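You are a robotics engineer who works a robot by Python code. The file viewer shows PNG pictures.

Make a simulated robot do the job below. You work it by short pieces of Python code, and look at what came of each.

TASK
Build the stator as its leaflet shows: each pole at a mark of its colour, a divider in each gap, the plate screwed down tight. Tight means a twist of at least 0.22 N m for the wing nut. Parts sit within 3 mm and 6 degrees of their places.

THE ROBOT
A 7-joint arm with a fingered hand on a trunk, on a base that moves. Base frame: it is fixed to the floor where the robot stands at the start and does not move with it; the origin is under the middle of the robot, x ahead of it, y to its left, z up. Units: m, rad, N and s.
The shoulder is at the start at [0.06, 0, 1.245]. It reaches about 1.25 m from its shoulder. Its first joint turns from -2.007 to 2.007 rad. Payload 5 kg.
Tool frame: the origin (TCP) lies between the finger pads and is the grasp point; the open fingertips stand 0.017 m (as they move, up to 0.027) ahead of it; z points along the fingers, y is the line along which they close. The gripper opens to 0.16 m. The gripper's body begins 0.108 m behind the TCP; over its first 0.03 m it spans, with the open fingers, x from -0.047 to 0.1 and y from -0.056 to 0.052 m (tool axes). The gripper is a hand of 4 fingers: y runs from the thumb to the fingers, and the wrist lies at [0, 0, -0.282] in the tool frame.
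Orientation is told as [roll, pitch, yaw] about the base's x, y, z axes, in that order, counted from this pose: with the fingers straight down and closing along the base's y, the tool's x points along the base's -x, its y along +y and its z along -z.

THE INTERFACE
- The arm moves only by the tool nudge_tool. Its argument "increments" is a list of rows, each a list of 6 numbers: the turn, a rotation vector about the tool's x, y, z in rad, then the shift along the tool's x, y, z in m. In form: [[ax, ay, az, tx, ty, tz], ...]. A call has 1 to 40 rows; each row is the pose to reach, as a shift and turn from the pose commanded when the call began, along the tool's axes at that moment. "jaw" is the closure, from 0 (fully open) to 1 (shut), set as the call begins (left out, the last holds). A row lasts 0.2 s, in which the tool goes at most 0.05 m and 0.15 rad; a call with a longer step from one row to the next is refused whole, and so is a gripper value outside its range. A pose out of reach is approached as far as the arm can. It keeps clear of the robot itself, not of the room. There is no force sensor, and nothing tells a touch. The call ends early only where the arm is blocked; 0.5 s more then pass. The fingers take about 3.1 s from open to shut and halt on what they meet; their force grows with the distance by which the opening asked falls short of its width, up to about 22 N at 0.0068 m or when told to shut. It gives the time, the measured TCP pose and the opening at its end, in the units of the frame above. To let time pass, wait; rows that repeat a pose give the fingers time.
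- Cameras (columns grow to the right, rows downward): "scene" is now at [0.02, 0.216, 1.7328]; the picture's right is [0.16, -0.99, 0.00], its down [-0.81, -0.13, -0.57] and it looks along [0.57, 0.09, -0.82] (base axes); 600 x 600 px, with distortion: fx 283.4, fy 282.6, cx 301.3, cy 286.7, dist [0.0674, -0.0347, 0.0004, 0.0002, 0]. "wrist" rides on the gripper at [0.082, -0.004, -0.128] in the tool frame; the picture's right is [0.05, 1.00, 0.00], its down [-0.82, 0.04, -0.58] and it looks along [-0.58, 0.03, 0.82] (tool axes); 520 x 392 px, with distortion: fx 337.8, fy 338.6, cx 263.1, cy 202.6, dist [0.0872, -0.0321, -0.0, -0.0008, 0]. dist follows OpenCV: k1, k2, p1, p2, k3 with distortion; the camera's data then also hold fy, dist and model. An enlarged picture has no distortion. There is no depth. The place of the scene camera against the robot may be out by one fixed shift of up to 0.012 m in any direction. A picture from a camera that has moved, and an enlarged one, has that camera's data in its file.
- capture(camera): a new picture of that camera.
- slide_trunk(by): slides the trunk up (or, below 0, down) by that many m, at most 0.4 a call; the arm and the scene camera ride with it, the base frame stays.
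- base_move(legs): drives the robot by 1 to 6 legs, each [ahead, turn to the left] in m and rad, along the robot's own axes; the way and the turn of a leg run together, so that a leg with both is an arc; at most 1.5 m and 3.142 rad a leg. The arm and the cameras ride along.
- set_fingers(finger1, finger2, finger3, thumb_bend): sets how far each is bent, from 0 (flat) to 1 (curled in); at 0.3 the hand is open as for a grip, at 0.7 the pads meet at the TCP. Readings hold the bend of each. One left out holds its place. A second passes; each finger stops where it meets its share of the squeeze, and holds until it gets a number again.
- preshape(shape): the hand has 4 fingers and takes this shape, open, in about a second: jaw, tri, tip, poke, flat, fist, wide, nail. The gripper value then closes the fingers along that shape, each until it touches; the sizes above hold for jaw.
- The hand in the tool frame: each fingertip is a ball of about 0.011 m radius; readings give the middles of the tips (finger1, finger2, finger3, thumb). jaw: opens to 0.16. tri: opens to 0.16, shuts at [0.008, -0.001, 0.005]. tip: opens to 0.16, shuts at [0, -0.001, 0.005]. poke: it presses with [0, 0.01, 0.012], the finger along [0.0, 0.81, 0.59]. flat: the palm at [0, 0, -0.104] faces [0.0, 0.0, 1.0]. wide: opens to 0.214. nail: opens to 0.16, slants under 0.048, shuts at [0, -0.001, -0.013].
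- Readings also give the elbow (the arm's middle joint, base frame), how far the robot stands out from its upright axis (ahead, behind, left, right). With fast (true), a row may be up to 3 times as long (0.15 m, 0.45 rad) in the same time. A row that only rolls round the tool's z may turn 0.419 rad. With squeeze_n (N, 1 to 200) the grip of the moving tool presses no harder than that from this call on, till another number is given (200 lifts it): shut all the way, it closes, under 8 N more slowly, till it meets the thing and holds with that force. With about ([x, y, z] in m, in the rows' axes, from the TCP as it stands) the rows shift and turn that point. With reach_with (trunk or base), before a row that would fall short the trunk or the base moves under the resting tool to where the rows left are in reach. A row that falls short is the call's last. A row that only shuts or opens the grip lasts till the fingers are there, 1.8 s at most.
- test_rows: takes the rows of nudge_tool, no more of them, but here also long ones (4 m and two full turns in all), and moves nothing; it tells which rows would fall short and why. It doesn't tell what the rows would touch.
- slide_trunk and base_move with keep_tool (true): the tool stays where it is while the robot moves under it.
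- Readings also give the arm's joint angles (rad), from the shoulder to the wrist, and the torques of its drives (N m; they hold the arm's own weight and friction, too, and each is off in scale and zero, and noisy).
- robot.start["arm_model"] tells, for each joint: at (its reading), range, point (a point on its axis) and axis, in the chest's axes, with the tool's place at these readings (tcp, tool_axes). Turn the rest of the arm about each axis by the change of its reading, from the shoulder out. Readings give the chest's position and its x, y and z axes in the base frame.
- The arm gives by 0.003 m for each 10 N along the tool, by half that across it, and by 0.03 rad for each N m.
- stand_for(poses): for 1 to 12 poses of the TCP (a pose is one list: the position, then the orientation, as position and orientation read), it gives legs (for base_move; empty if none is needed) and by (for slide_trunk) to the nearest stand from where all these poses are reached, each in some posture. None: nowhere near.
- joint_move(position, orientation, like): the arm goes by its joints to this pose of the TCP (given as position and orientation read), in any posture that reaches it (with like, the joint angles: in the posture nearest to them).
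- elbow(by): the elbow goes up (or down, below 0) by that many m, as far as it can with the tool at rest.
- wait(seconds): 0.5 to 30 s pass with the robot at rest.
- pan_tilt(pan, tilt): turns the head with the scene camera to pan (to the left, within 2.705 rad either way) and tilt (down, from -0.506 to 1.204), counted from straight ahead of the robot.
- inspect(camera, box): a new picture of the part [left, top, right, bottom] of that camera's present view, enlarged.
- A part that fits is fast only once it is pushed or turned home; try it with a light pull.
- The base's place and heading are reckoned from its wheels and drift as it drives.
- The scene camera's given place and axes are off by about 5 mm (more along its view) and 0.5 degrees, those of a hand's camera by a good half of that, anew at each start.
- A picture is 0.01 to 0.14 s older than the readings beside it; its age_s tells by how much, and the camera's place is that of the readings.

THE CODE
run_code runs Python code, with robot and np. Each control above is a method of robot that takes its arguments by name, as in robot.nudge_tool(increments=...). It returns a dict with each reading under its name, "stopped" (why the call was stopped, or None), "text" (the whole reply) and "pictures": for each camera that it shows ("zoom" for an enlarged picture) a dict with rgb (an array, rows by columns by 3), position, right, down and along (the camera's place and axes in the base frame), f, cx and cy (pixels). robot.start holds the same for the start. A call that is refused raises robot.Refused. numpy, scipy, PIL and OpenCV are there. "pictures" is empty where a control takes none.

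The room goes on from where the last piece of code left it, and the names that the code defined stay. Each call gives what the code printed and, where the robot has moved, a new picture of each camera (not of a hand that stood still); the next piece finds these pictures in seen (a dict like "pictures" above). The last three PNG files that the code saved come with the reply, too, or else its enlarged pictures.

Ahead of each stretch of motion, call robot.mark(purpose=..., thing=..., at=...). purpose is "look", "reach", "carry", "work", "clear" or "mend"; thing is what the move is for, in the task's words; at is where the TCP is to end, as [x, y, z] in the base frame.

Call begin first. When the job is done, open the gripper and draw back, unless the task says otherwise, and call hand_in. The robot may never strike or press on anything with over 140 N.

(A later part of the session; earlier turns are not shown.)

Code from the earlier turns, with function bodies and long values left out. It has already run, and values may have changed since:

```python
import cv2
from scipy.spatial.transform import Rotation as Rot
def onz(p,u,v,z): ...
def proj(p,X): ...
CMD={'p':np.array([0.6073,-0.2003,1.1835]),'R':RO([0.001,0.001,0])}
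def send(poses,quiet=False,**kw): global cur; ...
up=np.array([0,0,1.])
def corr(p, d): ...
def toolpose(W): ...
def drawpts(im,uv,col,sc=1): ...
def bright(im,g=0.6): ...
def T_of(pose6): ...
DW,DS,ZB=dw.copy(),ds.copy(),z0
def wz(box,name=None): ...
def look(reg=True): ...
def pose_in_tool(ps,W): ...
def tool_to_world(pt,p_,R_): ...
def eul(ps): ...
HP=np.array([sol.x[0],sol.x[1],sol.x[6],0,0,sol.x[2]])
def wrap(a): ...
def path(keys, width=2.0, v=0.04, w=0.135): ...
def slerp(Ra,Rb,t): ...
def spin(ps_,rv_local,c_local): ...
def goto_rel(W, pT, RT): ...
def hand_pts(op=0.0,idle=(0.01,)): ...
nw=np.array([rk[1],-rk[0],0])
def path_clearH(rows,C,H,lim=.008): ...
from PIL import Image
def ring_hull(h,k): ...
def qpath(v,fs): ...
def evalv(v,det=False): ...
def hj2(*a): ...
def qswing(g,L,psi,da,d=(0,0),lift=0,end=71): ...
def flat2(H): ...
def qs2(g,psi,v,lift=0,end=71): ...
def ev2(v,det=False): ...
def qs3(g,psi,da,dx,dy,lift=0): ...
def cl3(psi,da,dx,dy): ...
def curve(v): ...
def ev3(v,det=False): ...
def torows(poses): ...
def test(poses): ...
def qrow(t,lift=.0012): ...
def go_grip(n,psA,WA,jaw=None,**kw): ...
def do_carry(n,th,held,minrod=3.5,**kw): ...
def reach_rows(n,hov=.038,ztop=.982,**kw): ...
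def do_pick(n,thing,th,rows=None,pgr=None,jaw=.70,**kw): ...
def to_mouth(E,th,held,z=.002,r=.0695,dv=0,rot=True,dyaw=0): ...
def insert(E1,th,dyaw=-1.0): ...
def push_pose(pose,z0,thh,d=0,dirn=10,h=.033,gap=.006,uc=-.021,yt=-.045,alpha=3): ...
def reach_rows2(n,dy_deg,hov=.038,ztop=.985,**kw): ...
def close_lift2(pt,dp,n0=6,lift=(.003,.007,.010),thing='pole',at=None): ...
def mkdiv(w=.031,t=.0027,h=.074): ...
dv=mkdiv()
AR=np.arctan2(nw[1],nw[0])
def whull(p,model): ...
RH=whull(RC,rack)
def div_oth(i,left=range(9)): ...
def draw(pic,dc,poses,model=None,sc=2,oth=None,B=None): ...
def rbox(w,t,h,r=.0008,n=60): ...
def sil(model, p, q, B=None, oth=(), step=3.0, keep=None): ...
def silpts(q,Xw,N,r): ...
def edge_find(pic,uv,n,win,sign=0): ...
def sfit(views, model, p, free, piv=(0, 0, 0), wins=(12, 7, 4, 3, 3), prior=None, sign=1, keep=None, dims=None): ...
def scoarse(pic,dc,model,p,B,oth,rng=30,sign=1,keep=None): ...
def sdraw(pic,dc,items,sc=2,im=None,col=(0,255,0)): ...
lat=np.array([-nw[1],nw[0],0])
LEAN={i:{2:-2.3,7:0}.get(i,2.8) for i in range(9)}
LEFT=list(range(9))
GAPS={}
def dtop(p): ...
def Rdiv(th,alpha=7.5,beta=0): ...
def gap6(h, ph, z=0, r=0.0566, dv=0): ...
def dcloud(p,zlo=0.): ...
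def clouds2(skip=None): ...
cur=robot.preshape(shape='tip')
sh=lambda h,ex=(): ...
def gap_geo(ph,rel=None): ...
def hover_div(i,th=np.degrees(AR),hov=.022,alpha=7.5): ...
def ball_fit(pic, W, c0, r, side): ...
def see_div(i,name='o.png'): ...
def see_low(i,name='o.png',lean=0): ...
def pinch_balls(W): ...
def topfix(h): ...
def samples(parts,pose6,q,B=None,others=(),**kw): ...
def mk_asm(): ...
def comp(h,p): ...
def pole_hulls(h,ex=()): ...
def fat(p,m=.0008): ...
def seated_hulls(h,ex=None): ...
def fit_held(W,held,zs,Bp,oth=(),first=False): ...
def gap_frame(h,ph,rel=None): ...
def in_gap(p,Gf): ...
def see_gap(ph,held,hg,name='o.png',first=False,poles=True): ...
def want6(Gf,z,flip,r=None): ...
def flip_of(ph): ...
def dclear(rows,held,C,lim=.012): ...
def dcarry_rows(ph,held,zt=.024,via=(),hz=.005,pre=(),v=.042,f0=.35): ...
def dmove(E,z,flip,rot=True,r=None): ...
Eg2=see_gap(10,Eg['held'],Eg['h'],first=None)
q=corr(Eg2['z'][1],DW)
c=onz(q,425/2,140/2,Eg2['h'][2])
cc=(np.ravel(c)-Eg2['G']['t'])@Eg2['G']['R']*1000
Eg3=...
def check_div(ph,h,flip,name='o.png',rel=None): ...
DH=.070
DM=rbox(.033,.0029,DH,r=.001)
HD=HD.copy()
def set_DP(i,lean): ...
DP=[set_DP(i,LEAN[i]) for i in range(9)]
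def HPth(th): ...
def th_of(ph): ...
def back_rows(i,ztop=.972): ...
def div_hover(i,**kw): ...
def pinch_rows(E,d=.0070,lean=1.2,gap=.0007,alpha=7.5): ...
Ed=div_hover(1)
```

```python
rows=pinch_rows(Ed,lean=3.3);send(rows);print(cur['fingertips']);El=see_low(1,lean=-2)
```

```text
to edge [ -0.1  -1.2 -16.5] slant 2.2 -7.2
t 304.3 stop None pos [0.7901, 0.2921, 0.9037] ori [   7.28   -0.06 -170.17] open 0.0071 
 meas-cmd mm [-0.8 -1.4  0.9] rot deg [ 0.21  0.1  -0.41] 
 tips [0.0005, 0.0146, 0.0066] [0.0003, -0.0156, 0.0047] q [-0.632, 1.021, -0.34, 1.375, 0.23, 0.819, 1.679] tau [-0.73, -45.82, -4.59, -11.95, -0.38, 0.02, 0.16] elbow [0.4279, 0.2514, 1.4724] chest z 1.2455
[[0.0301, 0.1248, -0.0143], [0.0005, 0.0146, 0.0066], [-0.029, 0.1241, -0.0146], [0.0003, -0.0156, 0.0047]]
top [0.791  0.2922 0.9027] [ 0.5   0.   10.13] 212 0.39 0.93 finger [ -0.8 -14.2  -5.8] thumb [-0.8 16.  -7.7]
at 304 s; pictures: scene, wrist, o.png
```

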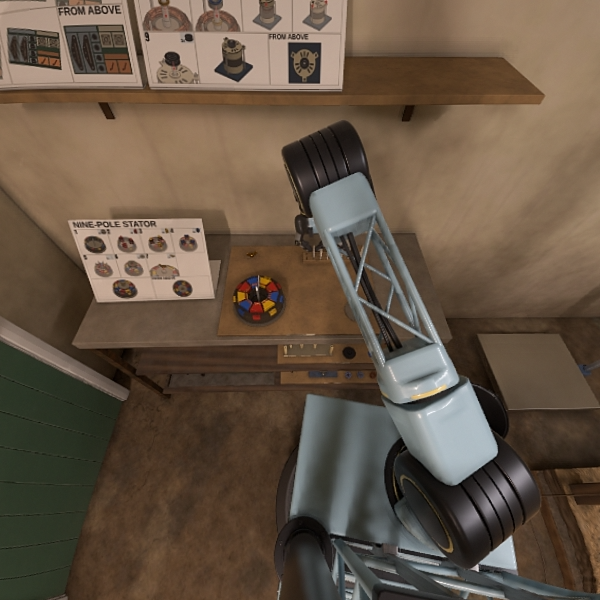

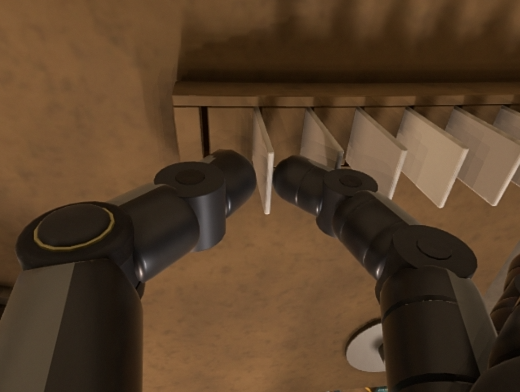

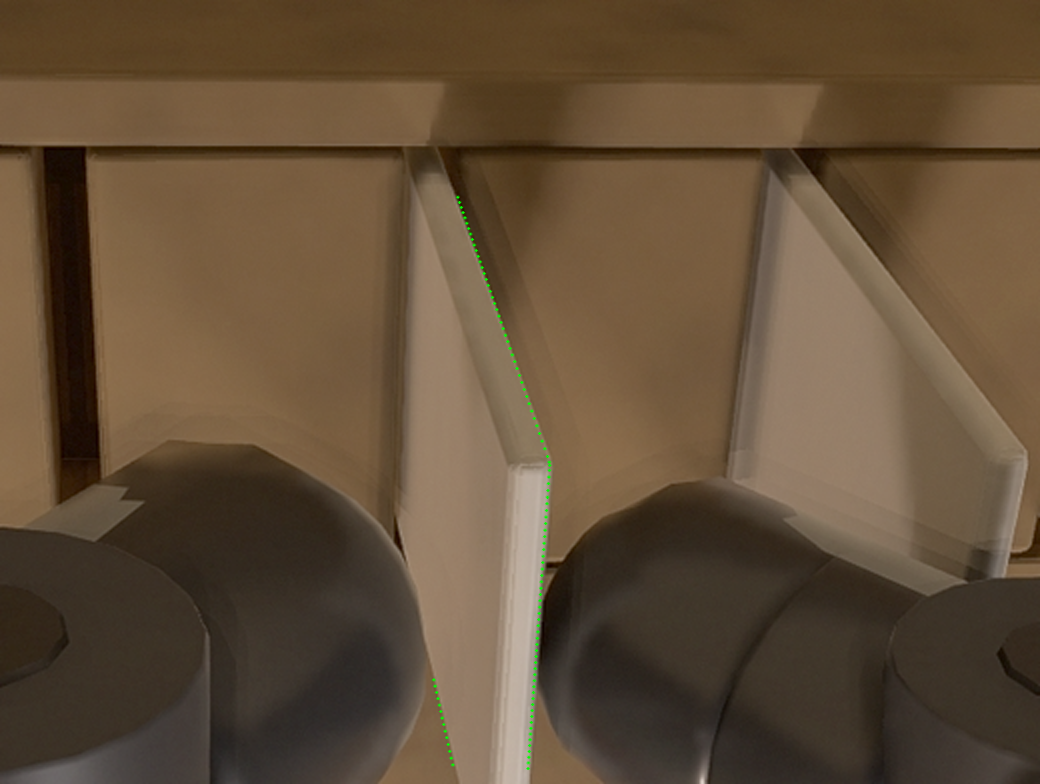

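```python
HD0=HD.copy()
def div_take(i,ph,El,**kw):
    global HP
    pg=CMD['p'].copy();Rg=CMD['R'].copy();send([(pg,Rg)]*2,jaw=1.0,squeeze_n=8,quiet=True);print(cur['time_s'],cur['fingertips'],cur['opening'])
    R,t=T_of(pose_in_tool(El['p'],El['W']));top=t+R@[0,0,DH];R0,t0=T_of(HD0);top0=t0+R0@[0,0,DH];held=HD0.copy();held[:3]+=(top-top0+[0,0,-.0005])*[1,0,1]
    LEFT.remove(i);keepHP=HP;HP=HPth(th_of(ph))
    rows,pe=dcarry_rows(ph,held,pre=[(pg+up*.004,Rg,.008),(pg+up*.040-nw*.001,Rg,.02)],**kw);HP=keepHP
    C=clouds2();a=dclear(rows,held,C);b=path_clearH(rows,C,hand_pts(0.0,(.01,.26)),.012);r=test(rows);print(len(rows),a,b,r)
    if not r.startswith('every') or any(v[0]<7 and v[1]<len(rows)-3 for v in a.values()) or any(v[0]<6 and v[1]>2 for v in b.values()): LEFT.append(i);print('not going');return None
    robot.mark(purpose='carry',thing='divider',at=[float(v) for v in pe-up*.05]);send(rows,quiet=True);print(cur['fingertips'])
    return see_gap(ph,held,HPth(th_of(ph)),first=True)
Eg=div_take(1,50,El)
```

```text
305.7 [[0.0304, 0.1151, -0.0076], [-0.0002, 0.0088, 0.0059], [-0.0298, 0.1144, -0.0074], [-0.0001, -0.0123, 0.0045]] 0.0
13 {'poles': (np.float64(4.0), 12)} {'f2/D2': (-10.6, 0), 'f1/D4': (9.1, 0), 'f3/D4': (9.7, 0)} every row is in reach
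[[0.0294, 0.0948, 0.004], [-0.0002, 0.0088, 0.0059], [-0.0302, 0.0942, 0.0051], [-0.0001, -0.0123, 0.0045]]
housing [0.5416 0.4575 0.8902] 30.15 182 0.1  30:[ 0.1 -0.  -0. ] 70:[-0.2 -0.6 -0.1] gap [3.3 4.3 4.3 3.7 1.4] r in 40.0
 divider (264, 0.13, 0.98) outer [73.8  2.3  3.3] inner [40.8  2.5  3.2] top [57.2  1.1 73.3] | as held: outer [73.5  0.9  2.1] inner [40.5  1.1  2.1]
at 309 s; pictures: scene, wrist, o.png
```

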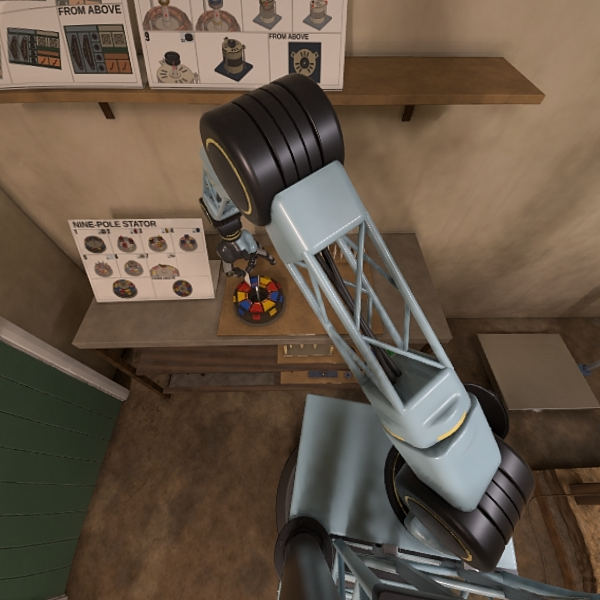

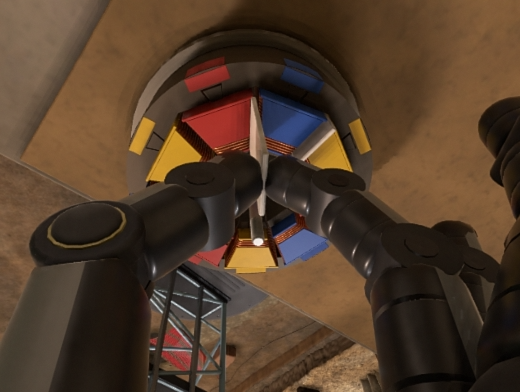

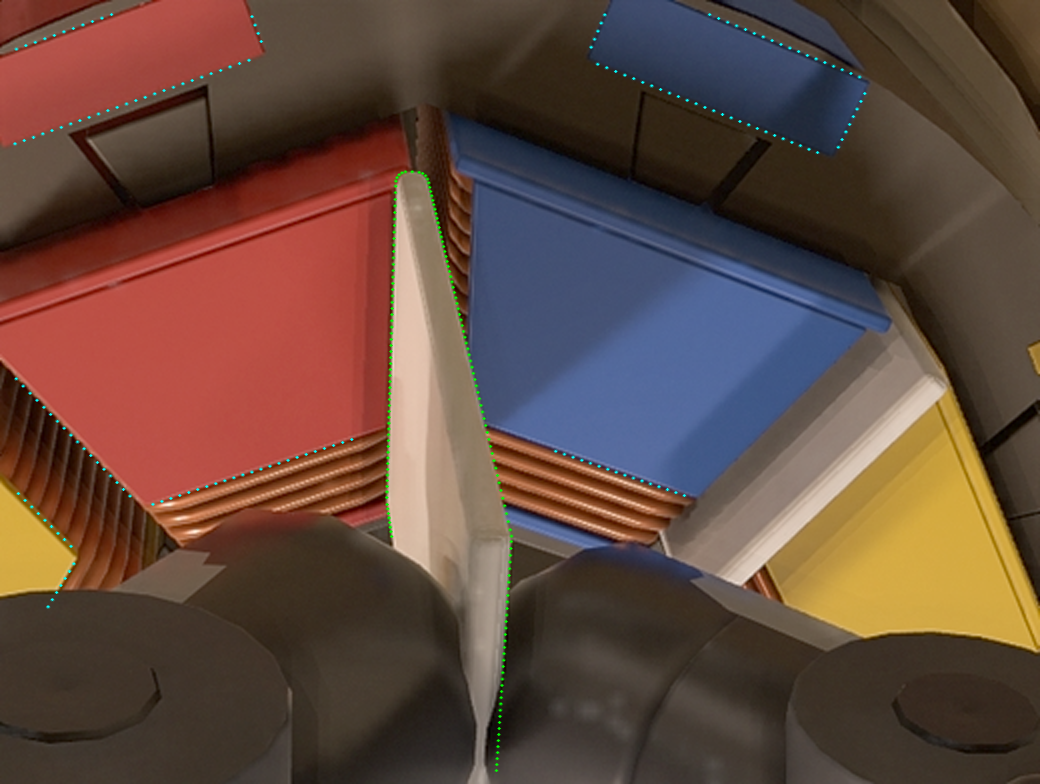

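```python
def regap(E,ph):
    E['G']=gap_frame(E['h'],ph);E['P']=in_gap(E['p'],E['G']);print(' by stored poles: outer',np.round(E['P'][0],2),'inner',np.round(E['P'][1],2),'top',np.round(E['P'][2],1),'r want',round(E['G']['r']*1000,1));return E
regap(Eg,50);pg,Rg=dmove(Eg,1.8,0);p0_=CMD['p'].copy();d=pg-p0_
send([(p0_+d*[.8,.8,.3],slerp(CMD['R'],Rg,.8)),(pg,Rg)],quiet=True)
Eg2=see_gap(50,Eg['held'],Eg['h'],first=False,poles=False)
```

```text
by stored poles: outer [73.85  1.97  3.29] inner [40.85  2.22  3.24] top [57.2  0.9 73.3] r want 57.3
move mm [ 0.8 -0.5 -1.4] [-0.7 -0.7  0.4]
housing [0.5413 0.4583 0.8911] 29.75 278 0.12  gap [3.8 4.7 4.7 4.1 1.8] r in 39.9
 divider (266, 0.13, 1.0) outer [73.7  0.   2.4] inner [40.7 -0.   2.5] top [57.4 -0.3 72.4] | as held: outer [73.7  0.1  2.2] inner [40.7  0.   2.2]
at 310 s; pictures: scene, wrist, o.png
```

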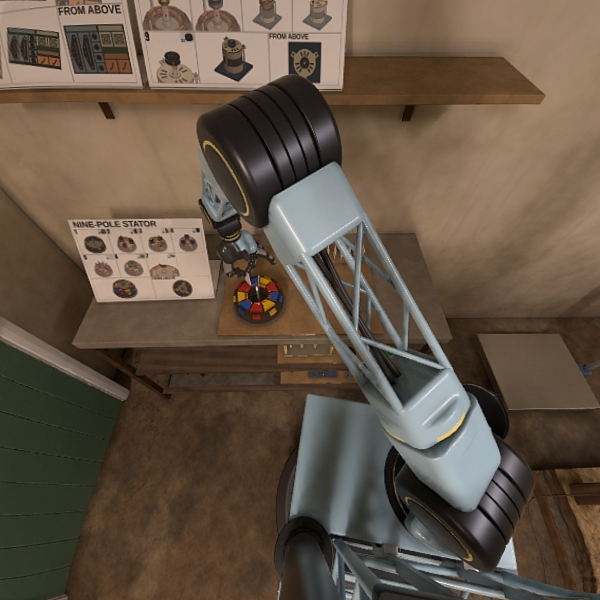

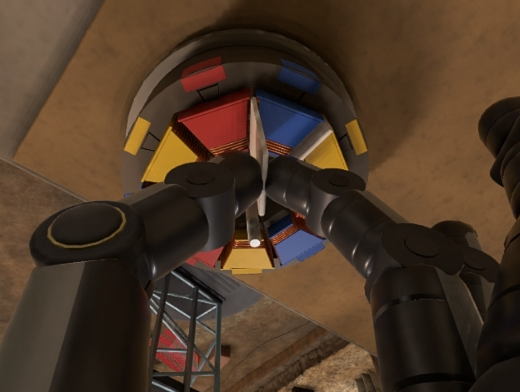

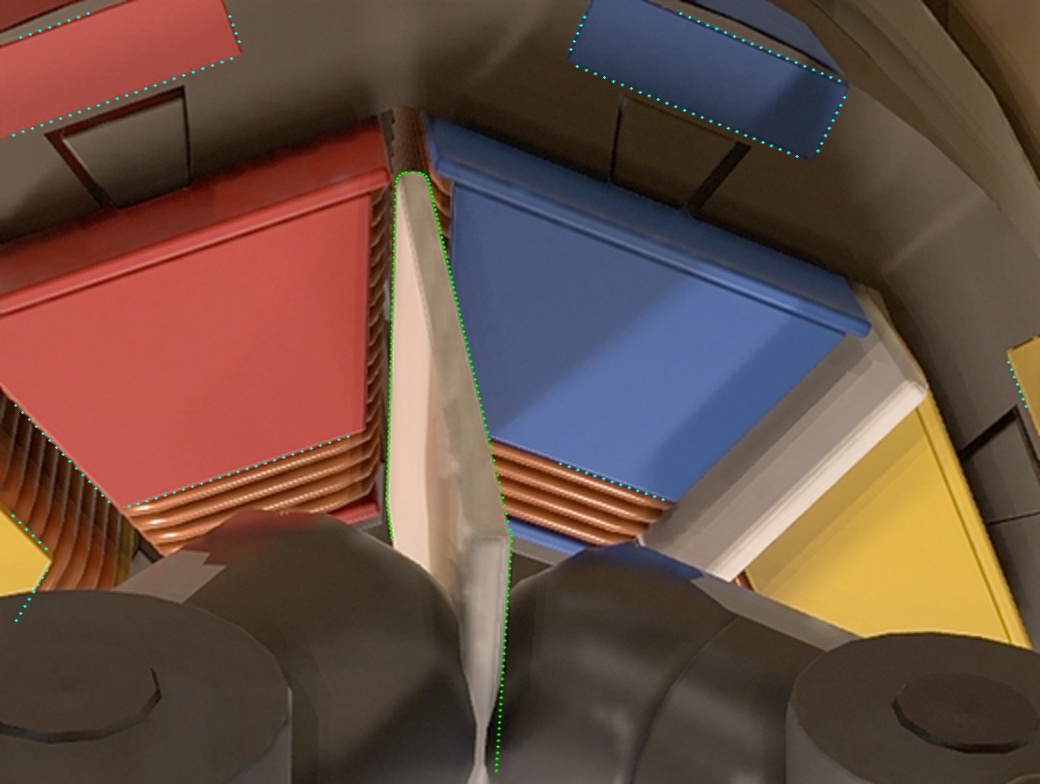

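```python
def slip_of(E):
    W=E['W'];Bp=pinch_balls(W);g=tool_to_world(E['held'],*toolpose(W));oth=pole_hulls(E['h']);keep=lambda X:X[:,2]>DH-.03
    p,info=sfit([(z,DW,Bp,oth) for z in E['z'][1:]],DM,g,(0,1,2,3,4,5),piv=(0,0,DH),wins=(12,8,5,3,3),keep=keep,prior=[.003,.003,.003,.05,.03,.05])
    q=corr(E['z'][2],DW);X=np.array([[.0165,0,DH],[-.0165,0,DH]]);f=lambda a:proj(q,X@T_of(a)[0].T+a[:3]);s=(f(p)-f(g))/q['f']*150
    print(' slip of top corners mm',np.round(s,1).tolist(),info['n'],info['med'],info['inl']);return np.abs(s).max() if info['inl']>.8 else 9
def div_in(E,ph):
    fl=flip_of(ph);pg,Rg=dmove(E,-8,fl,rot=False);p0_=CMD['p'].copy();d=pg-p0_
    if np.linalg.norm(d[:2])<.0003: d[:2]=0
    send(([(p0_+d*[1,1,.05],Rg)] if np.linalg.norm(d[:2])>.0006 else [])+[(p0_+d*[1,1,f_],Rg) for f_ in(.25,.6,1)],quiet=True)
    E2=see_gap(ph,E['held'],E['h'],first=None,poles=False,name='o1.png');s=slip_of(E2);P=E2['P']
    if s>1.1 or P[0,2]>-5.5 or np.abs(P[:2,1]).max()>1.6: print('STOP');return E2,False
    pg,Rg=dmove(E2,-46.0,fl,rot=False);p0_=CMD['p'].copy();d=pg-p0_
    if np.linalg.norm(d[:2])<.0003: d[:2]=0
    send(([(p0_+d*[1,1,.02],Rg)] if np.linalg.norm(d[:2])>.0006 else [])+[(p0_+d*[1,1,f_],Rg) for f_ in(.1,.25,.55,.85,1)],quiet=True)
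    E3=see_gap(ph,E2['held'],E2['h'],first=None,poles=False,name='o2.png');s=slip_of(E3)
    if s>2: print('STOP');return E3,False
    robot.mark(purpose='clear',thing='divider',at=[float(v) for v in CMD['p']])
    send([(CMD['p'].copy(),CMD['R'].copy())],jaw=.955,quiet=True);print(cur['fingertips']);GAPS[ph]=check_div(ph,E3['h'],fl);return E3,True
E3,ok=div_in(Eg2,50)
```

```text
move mm [  0.1   0.1 -10.4] [0. 0. 0.]
housing [0.5404 0.4587 0.8914] 29.62 293 0.1  gap [3.8 4.7 4.7 4.1 1.8] r in 39.9
 divider  outer [72.8  0.7 -6.8] inner [39.8  0.7 -6.7] top [56.6  0.5 63.3] | as held: outer [72.8  0.7 -6.8] inner [39.8  0.7 -6.7]
 slip of top corners mm [[-0.0, 0.2], [-0.1, -0.0]] 150 0.12 0.97
move mm [  1.2   0.3 -39.3] [0. 0. 0.]
housing [0.5407 0.4594 0.8913] 29.75 226 0.11  gap [3.8 4.7 4.7 4.1 1.8] r in 39.9
 divider  outer [ 75.5  -0.7 -45.7] inner [ 42.5  -0.8 -45.7] top [59.  -1.1 24.3] | as held: outer [ 75.5  -0.7 -45.7] inner [ 42.5  -0.8 -45.7]
 slip of top corners mm [[-0.1, -0.5], [0.0, 0.1]] 137 0.13 0.97
[[0.0305, 0.1088, -0.0034], [-0.0006, 0.0138, 0.0063], [-0.0302, 0.1109, -0.0039], [-0.0008, -0.0173, 0.0037]]
seated divider 50 top (r,v,z over poles) [56.4 -0.4  9.6] rot [ 0.4  0.  -0.5] 73 0.14 1.0 [ 1.01  0.2   1.72 16.28  2.36]
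at 314 s; pictures: scene, wrist, o1.png, o2.png, o.png
```

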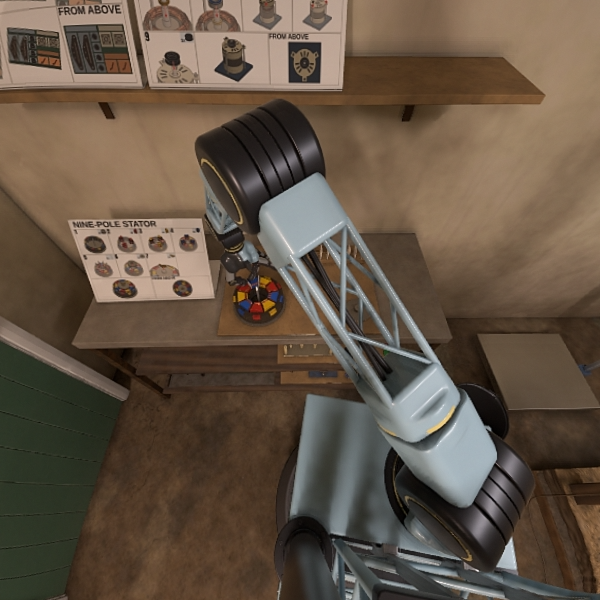

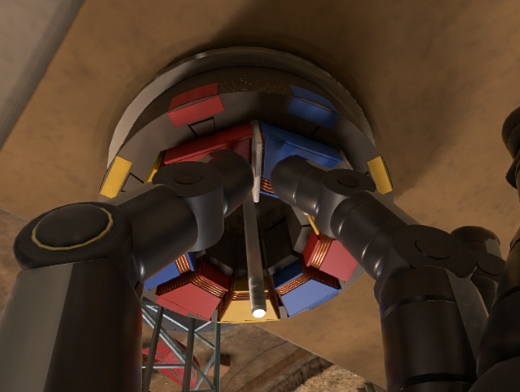

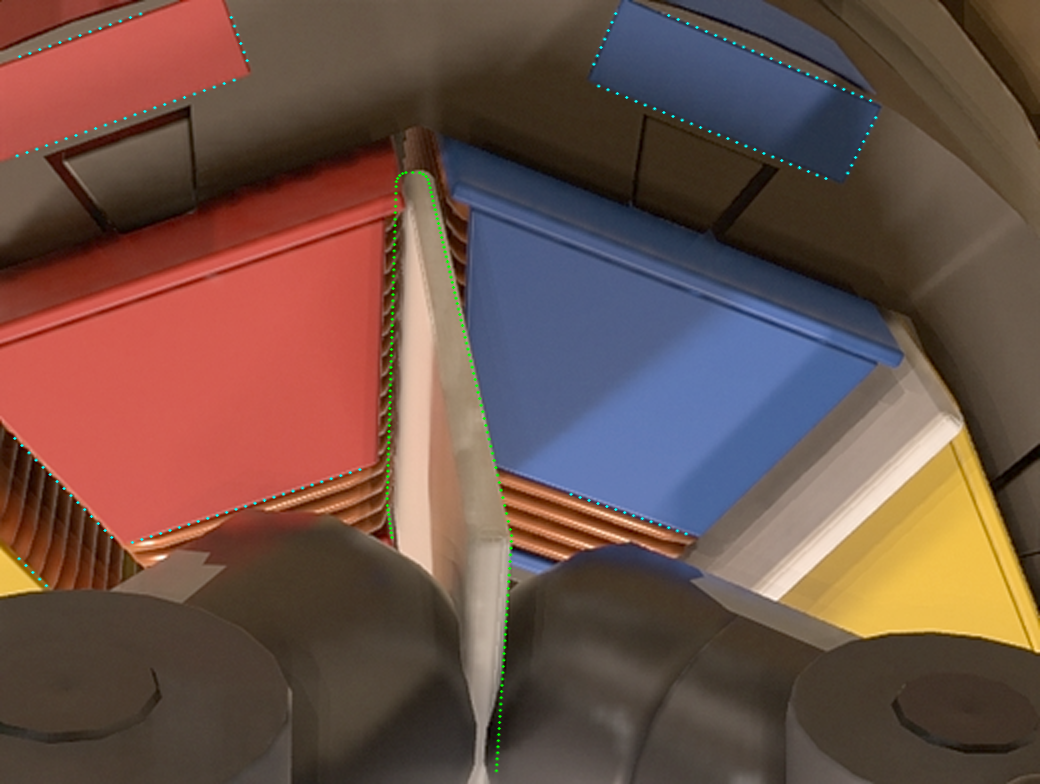

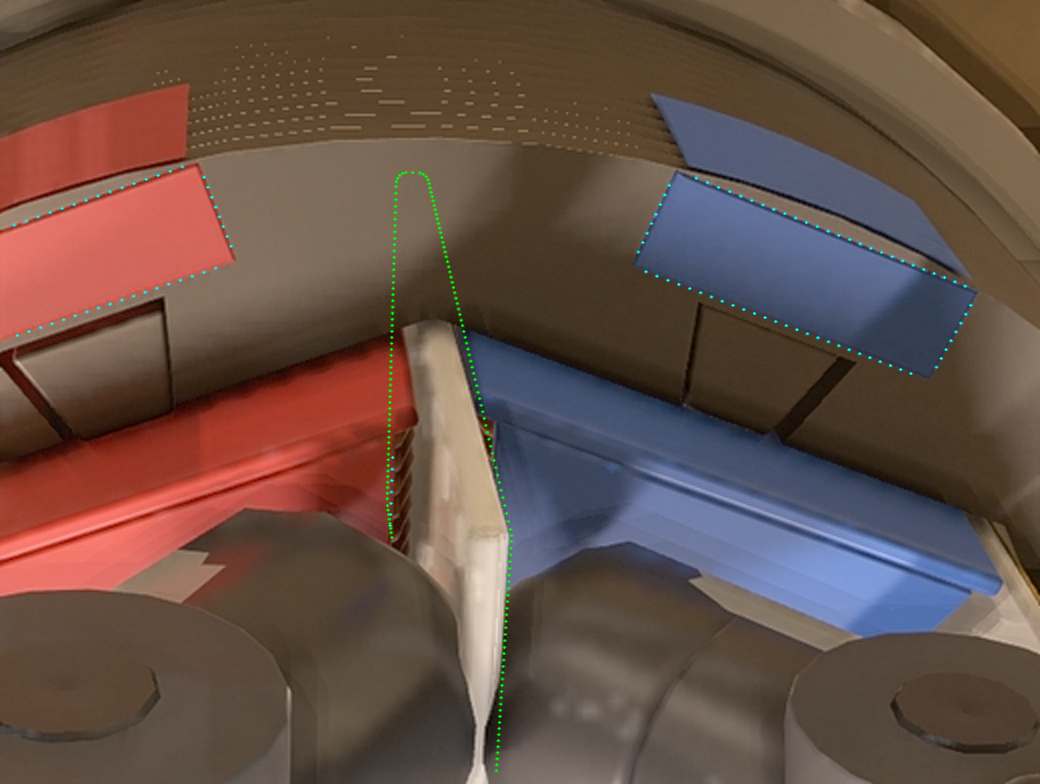

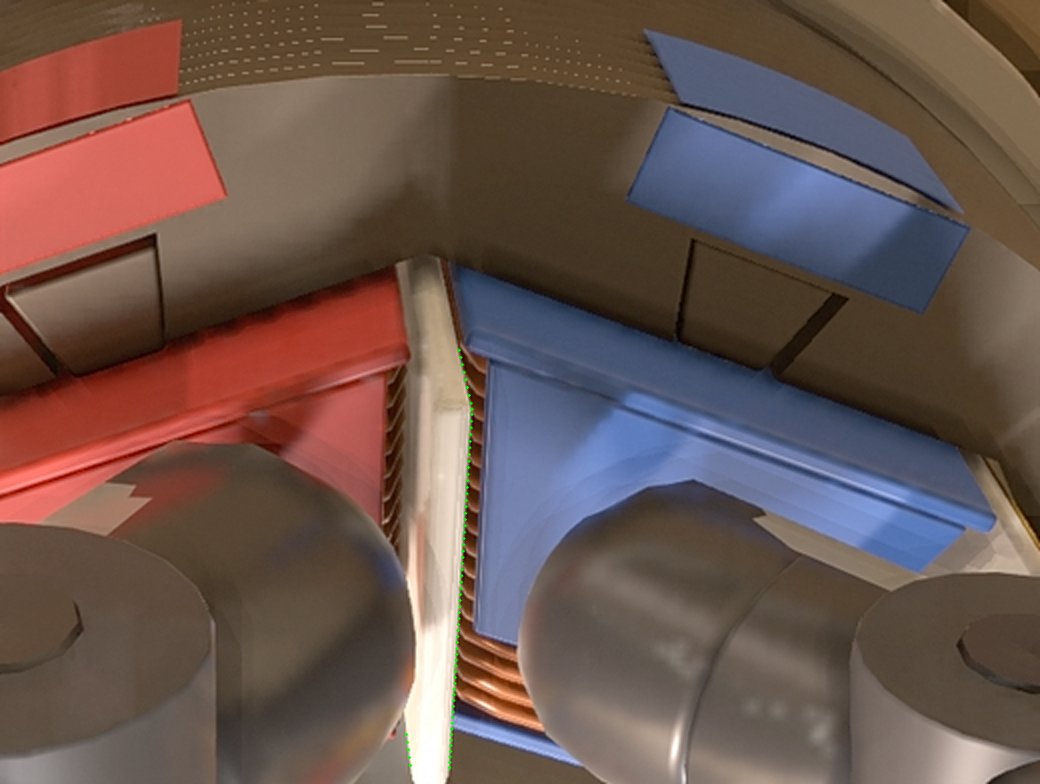

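```python
DP[2]=set_DP(2,2.6);Ed=div_hover(2)
def div_down(i,Ed):
    rows=pinch_rows(Ed,lean=2.0 if Ed['nb']>.026 else 3.0);send(rows,quiet=True);print(cur['fingertips']);return see_low(i,lean=-.5,name='o1.png')
if Ed is not None and abs(eul(Ed['p'])[0])<3.5 and np.linalg.norm(dtop(Ed['p'])-dtop(DP[2]))<.004: El=div_down(2,Ed)
```

```text
12 {'thumb/poles': (6.9, 0), 'f2/G10': (8.4, 0)} every row is in reach
D2 top [0.7958 0.2617 0.9028] vs model [-1.2 -1.5 -0.4] [ 2.12 -0.   10.09] 271 0.11 0.99 | finger [ 0.  13.7  6.5] [ -0.  -13.4  17.3] thumb [  0.  -18.4   4.7] [-0.1 18.7 14.9] 0.37 0.63
 neighbour at 28.8 lean 2.97 88 0.06
to edge [  0.1   0.2 -16.5] slant 2.5 -7.2
[[0.0305, 0.1219, -0.0122], [-0.0006, 0.0138, 0.0063], [-0.0303, 0.1248, -0.0148], [-0.0008, -0.0173, 0.0037]]
top [0.796  0.2648 0.9026] [-0.13 -0.   10.18] 269 0.12 0.99 finger [  0.  -13.5  -5.3] thumb [-0.3 17.7 -6.7]
at 318 s; pictures: scene, wrist, o.png, o1.png
```

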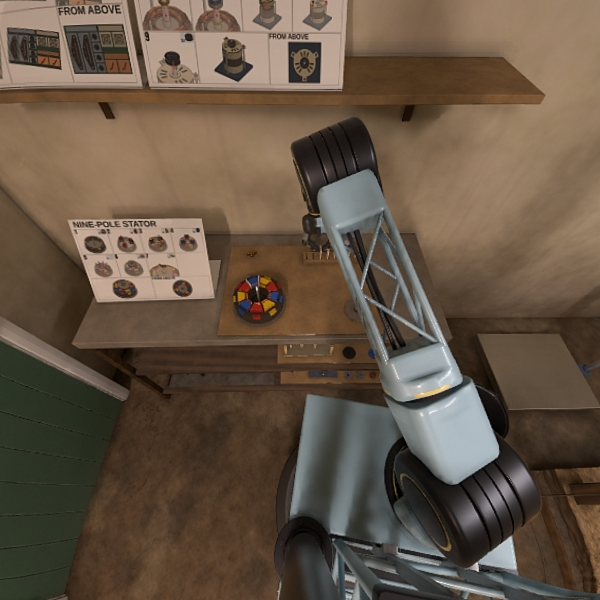

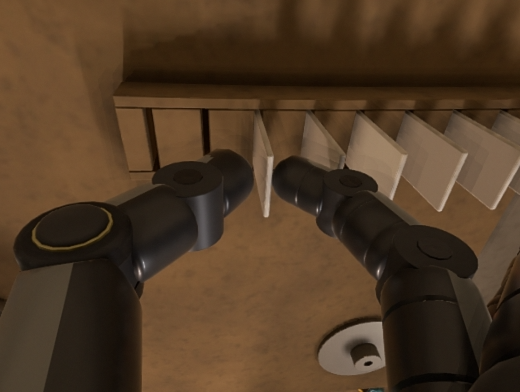

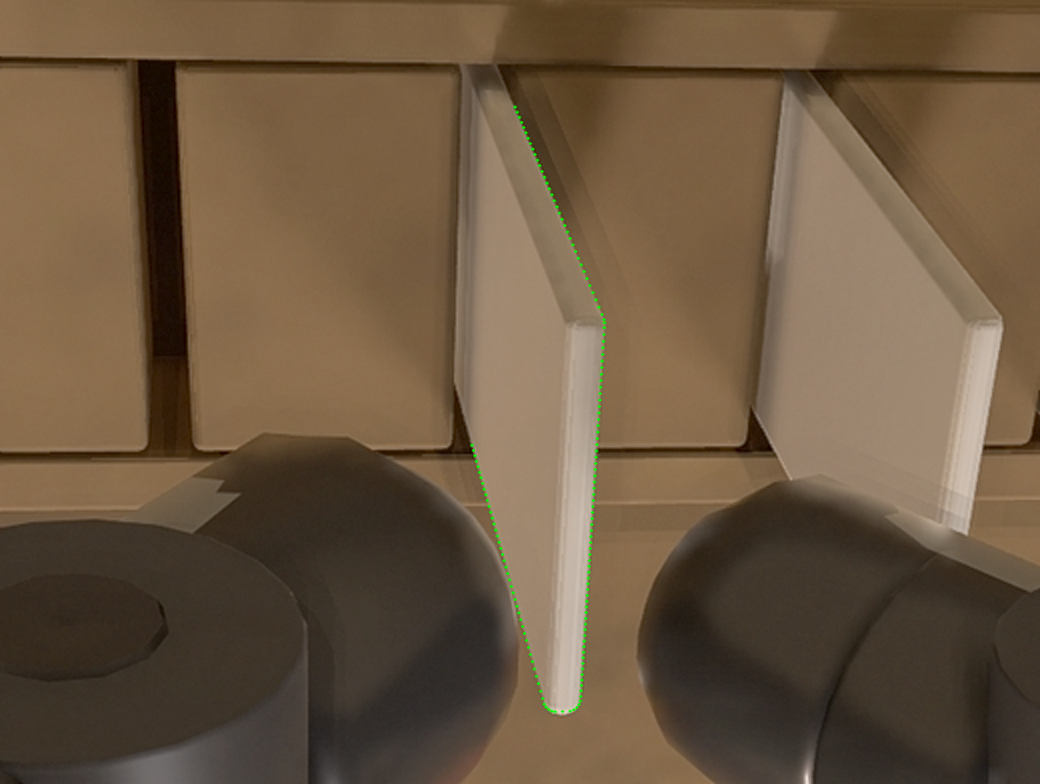

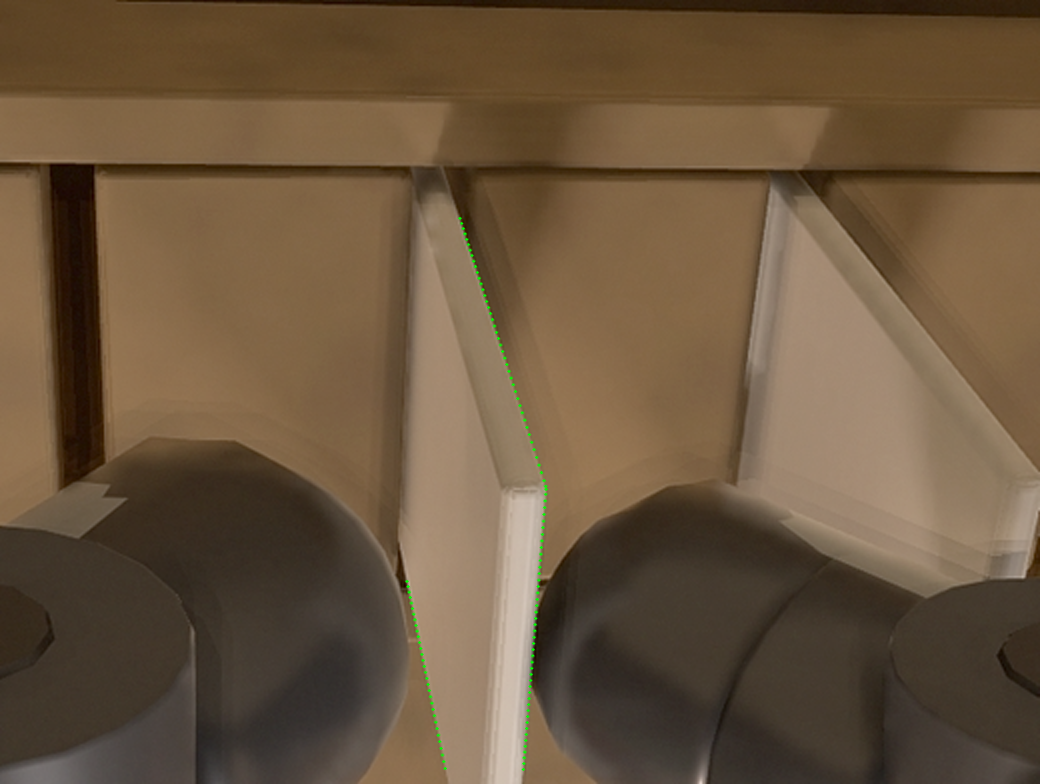

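```python
HD0=HD.copy();R1_,t1_=T_of(Eg['held']);HD0=np.r_[(HD[:3]+Eg['held'][:3])/2,Rot.from_rotvec([HD[3:],Eg['held'][3:]]).mean().as_rotvec()]
_see_gap=see_gap
def see_gap(ph,held,hg,name='o.png',first=False,poles=False): return _see_gap(ph,held,hg,name,first,poles)
Eg=div_take(2,90,El)
```

```text
319.5 [[0.0298, 0.1085, -0.0023], [0.0001, 0.0088, 0.0066], [-0.0304, 0.1161, -0.008], [0.0002, -0.0127, 0.0036]] 0.0009
16 {'poles': (np.float64(4.1), 15)} {'f2/D3': (-4.7, 0), 'f1/D5': (8.7, 0), 'f3/D5': (8.7, 0)} every row is in reach
[[0.0301, 0.1023, 0.0019], [0.0001, 0.0088, 0.0066], [-0.0295, 0.096, 0.004], [0.0, -0.012, 0.004]]
housing [0.54   0.4567 0.893 ] 29.77 305 0.1  gap [4.9 5.8 5.7 5.1 2.8] r in 39.2
 divider (251, 0.19, 0.94) outer [71.8  0.5  5.8] inner [38.8  0.6  5.7] top [55.1  0.2 75.7] | as held: outer [71.  -0.1  3.9] inner [38.  -0.2  3.8]
at 323 s; pictures: scene, wrist, o.png
```

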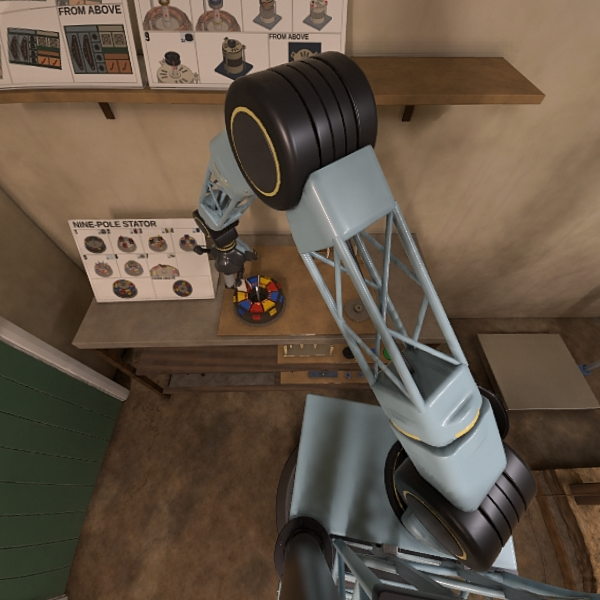

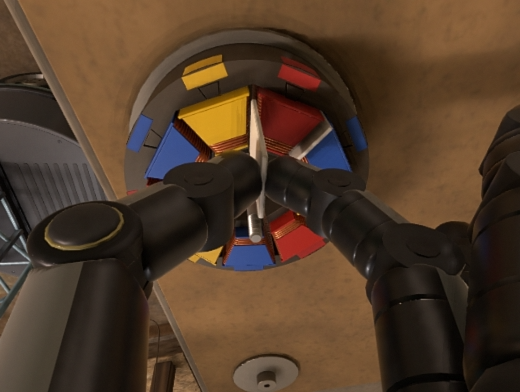

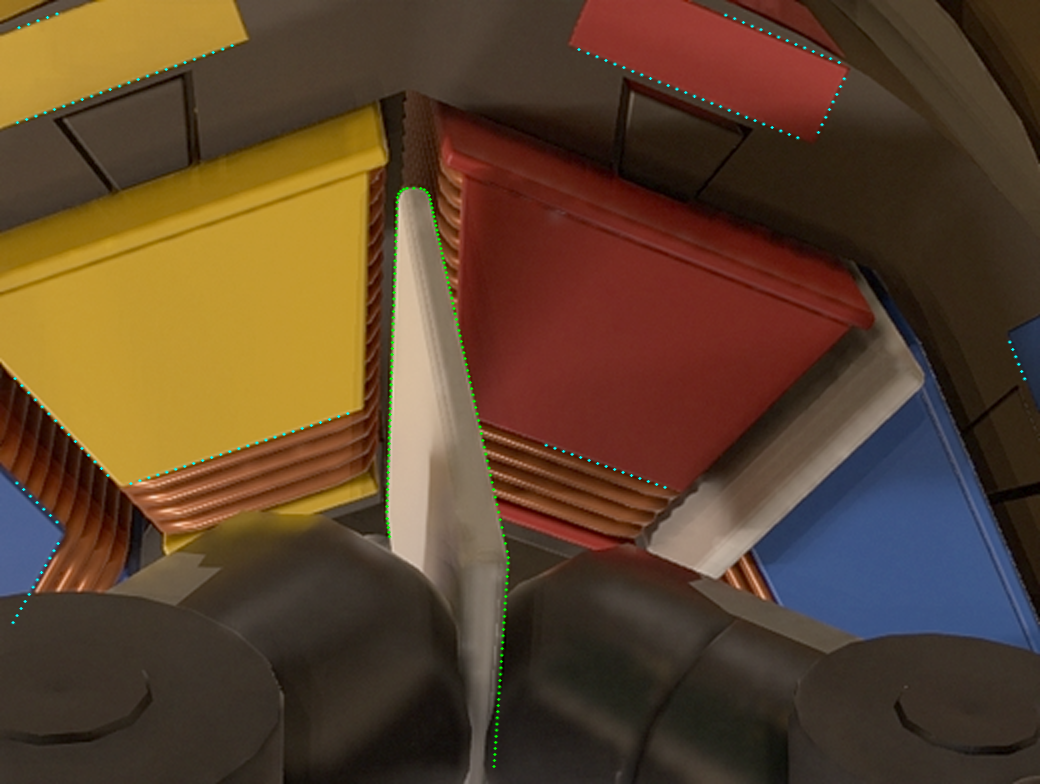

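```python
E3,ok=div_in(Eg,90)
```

```text
move mm [  0.6   1.7 -13.7] [0. 0. 0.]
housing [0.5409 0.457  0.8915] 29.8 183 0.09  gap [4.9 5.8 5.7 5.1 2.8] r in 39.2
 divider  outer [75.4 -0.3 -7.6] inner [42.4 -0.2 -7.6] top [58.8 -0.7 62.4] | as held: outer [75.4 -0.3 -7.6] inner [42.4 -0.2 -7.6]
 slip of top corners mm [[-0.0, -0.1], [0.0, 0.1]] 132 0.12 0.93
move mm [ -0.3  -1.9 -38.4] [0. 0. 0.]
housing [0.5391 0.4587 0.892 ] 29.69 183 0.14  gap [4.9 5.8 5.7 5.1 2.8] r in 39.2
 divider  outer [ 72.8   0.9 -47.7] inner [ 39.8   1.1 -47.8] top [56.1  0.7 22.3] | as held: outer [ 72.8   0.9 -47.7] inner [ 39.8   1.1 -47.8]
 slip of top corners mm [[-0.0, -0.2], [0.0, 0.0]] 141 0.12 0.96
[[0.0297, 0.1202, -0.0106], [0.0001, 0.0143, 0.0057], [-0.0305, 0.1217, -0.0125], [0.0006, -0.0153, 0.0036]]
seated divider 90 top (r,v,z over poles) [56.2 -0.3  9.9] rot [ 0.5  0.  -0.9] 64 0.19 1.0 [ 1.06  0.2   1.65 19.33  2.75]
at 328 s; pictures: scene, wrist, o1.png, o2.png, o.png
```

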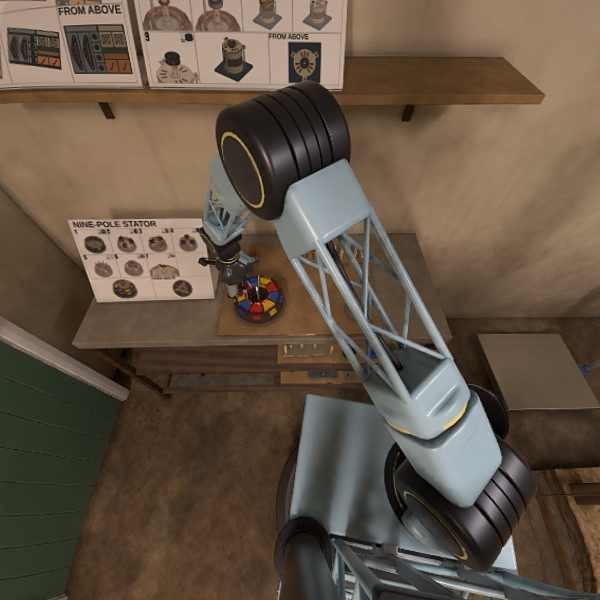

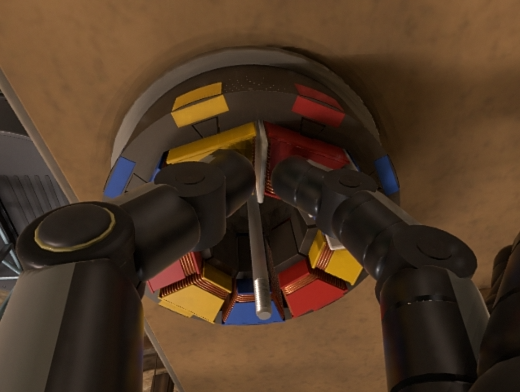

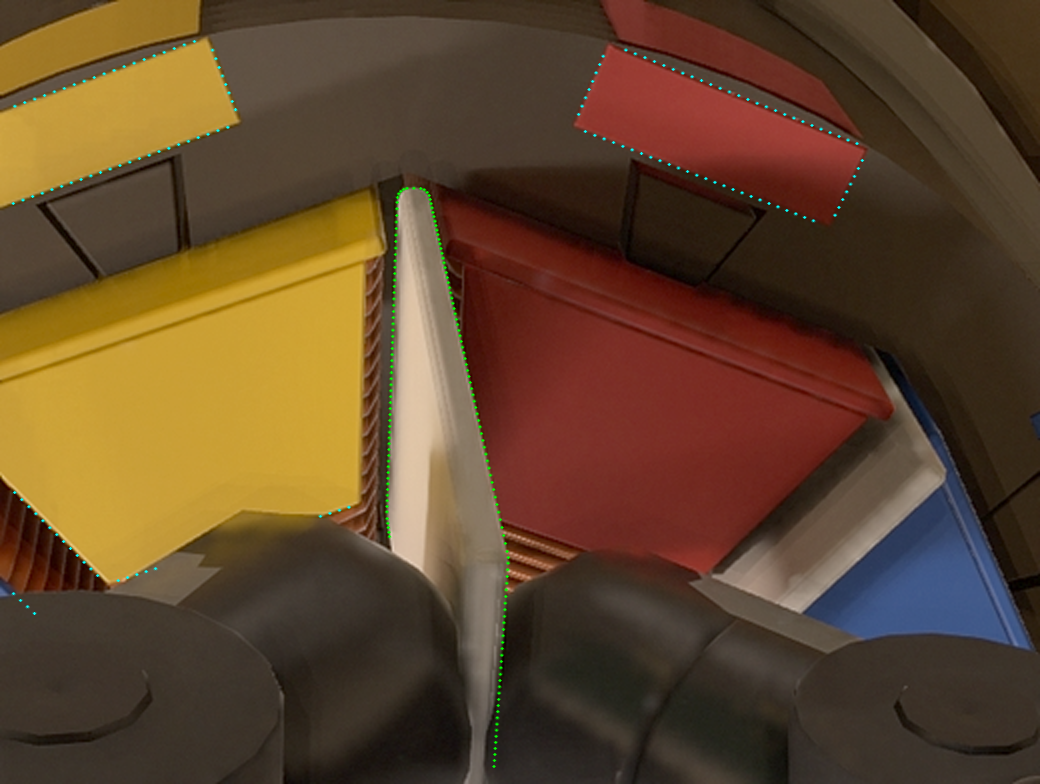

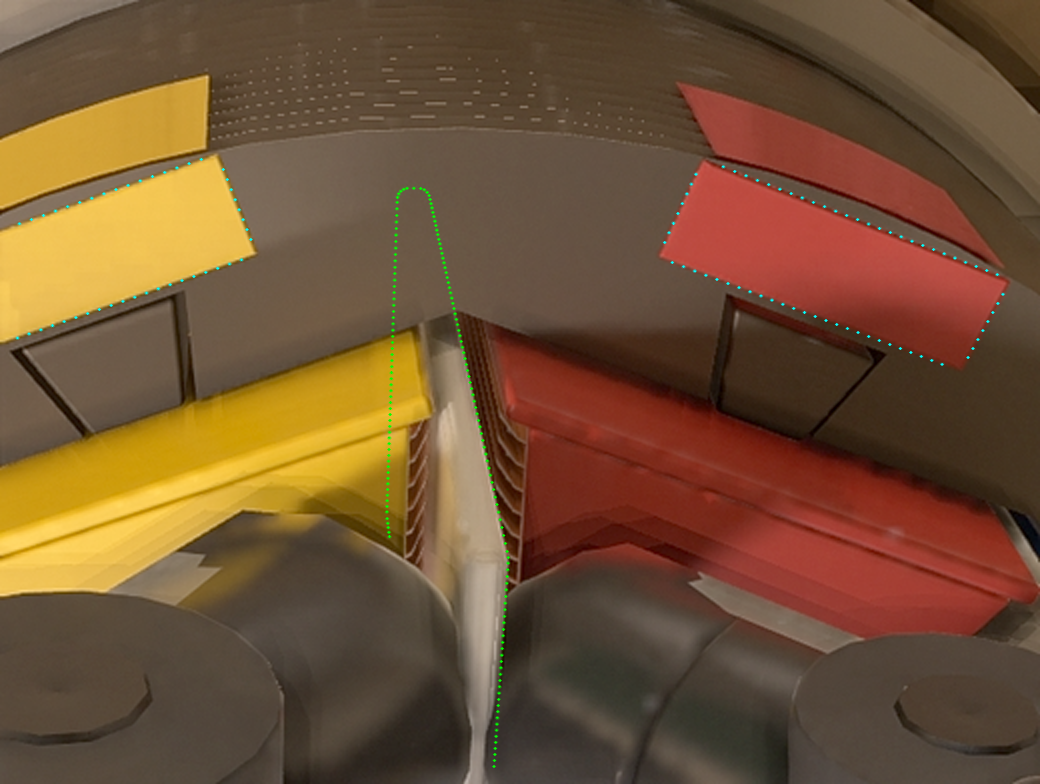

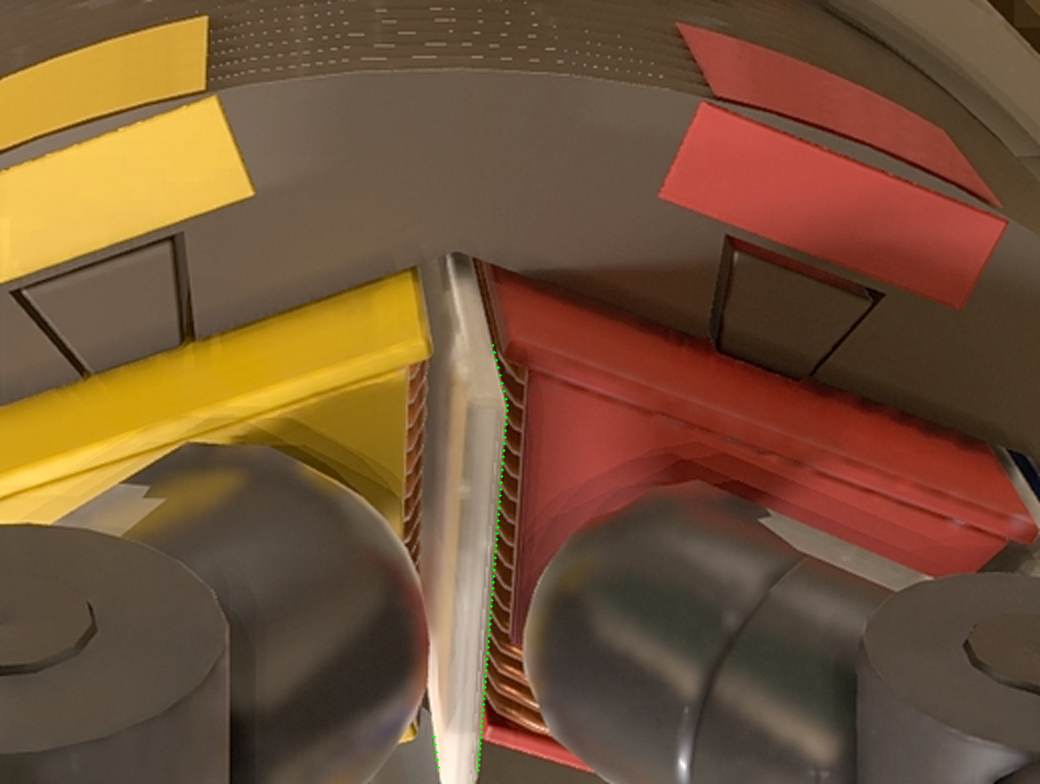

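```python
def set_DP(i,lean): return spin(np.r_[np.array([.7865,.3178])-lat[:2]*(.028*i-.0028),ZB-.0003,0,0,AR-.003],np.radians([lean,0,0]),(0,0,.012))
DP=[set_DP(i,LEAN[i]) for i in range(9)]
def next_div(i,**kw):
    Ed=div_hover(i,**kw)
    if Ed is not None and abs(eul(Ed['p'])[0])<3.6 and np.linalg.norm(dtop(Ed['p'])-dtop(DP[i]))<.004: return Ed,div_down(i,Ed)
    return Ed,None
def good_low(El):
    p_,R_=toolpose(El['W']);t_=np.array(cur['fingertips']);f=p_+R_@t_[1]-dtop(El['p']);th=p_+R_@t_[3]-dtop(El['p'])
    return -.009<f[2]<-.0035 and abs(f@nw)<.003 and -.016<f@lat<-.011 and .0135<th@lat<.021
Ed,El=next_div(3,ztop=.976);print(good_low(El))
```

```text
16 {'thumb/poles': (6.4, 0), 'f2/G50': (8.1, 0)} every row is in reach
D3 top [0.8019 0.2341 0.9042] vs model [ 0.3 -1.   1.3] [ 2.73 -0.   10.11] 241 0.09 1.0 | finger [ 0.  13.4  6.4] [ -1.9 -13.5  14.2] thumb [  0.  -14.2   2. ] [-2.  14.3 15. ] 0.5 0.31
 neighbour at 28.2 lean 2.8 95 0.04
to edge [  1.9   0.7 -13.3] slant 3.5 -7.2
[[0.0299, 0.1237, -0.0144], [0.0001, 0.0143, 0.0057], [-0.0306, 0.1249, -0.0151], [0.0006, -0.0153, 0.0036]]
Traceback (most recent call last):
  File "code231", line 3, in div_down
    rows=pinch_rows(Ed,lean=2.0 if Ed['nb']>.026 else 3.0);send(rows,quiet=True);print(cur['fingertips']);return see_low(i,lean=-.5,name='o1.png')
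                                                                                                                 ~~~~~~~^^^^^^^^^^^^^^^^^^^^^^^^^^
  File "code217", line 6, in see_low
    p,info=sfit([(z1,DW,B,oth),(z2,DW,B,oth)],DM,p,(0,1,2,3,5),piv=(0,0,DH),wins=(12,8,6,4,3,3),prior=[1,1,.001,1,.01])
           ~~~~^^^^^^^^^^^^^^^^^^^^^^^^^^^^^^^^^^^^^^^^^^^^^^^^^^^^^^^^^^^^^^^^^^^^^^^^^^^^^^^^^^^^^^^^^^^^^^^^^^^^^^^^
  File "code206", line 49, in sfit
    s=least_squares(f,x,loss='cauchy',f_scale=max(.7,win/4),x_scale=.001);x=s.x
  File "code206", line 48, in f
    r=np.concatenate([((silpts(q,(X*s_)@R.T+t,N,m[1])-uv)*N).sum(1)*w for q,X,N,uv,w in D]);return r if prior is None else np.r_[r,y/np.array(prior)]
ValueError: need at least one array to concatenate
at 333 s; pictures: scene, wrist, o.png
```

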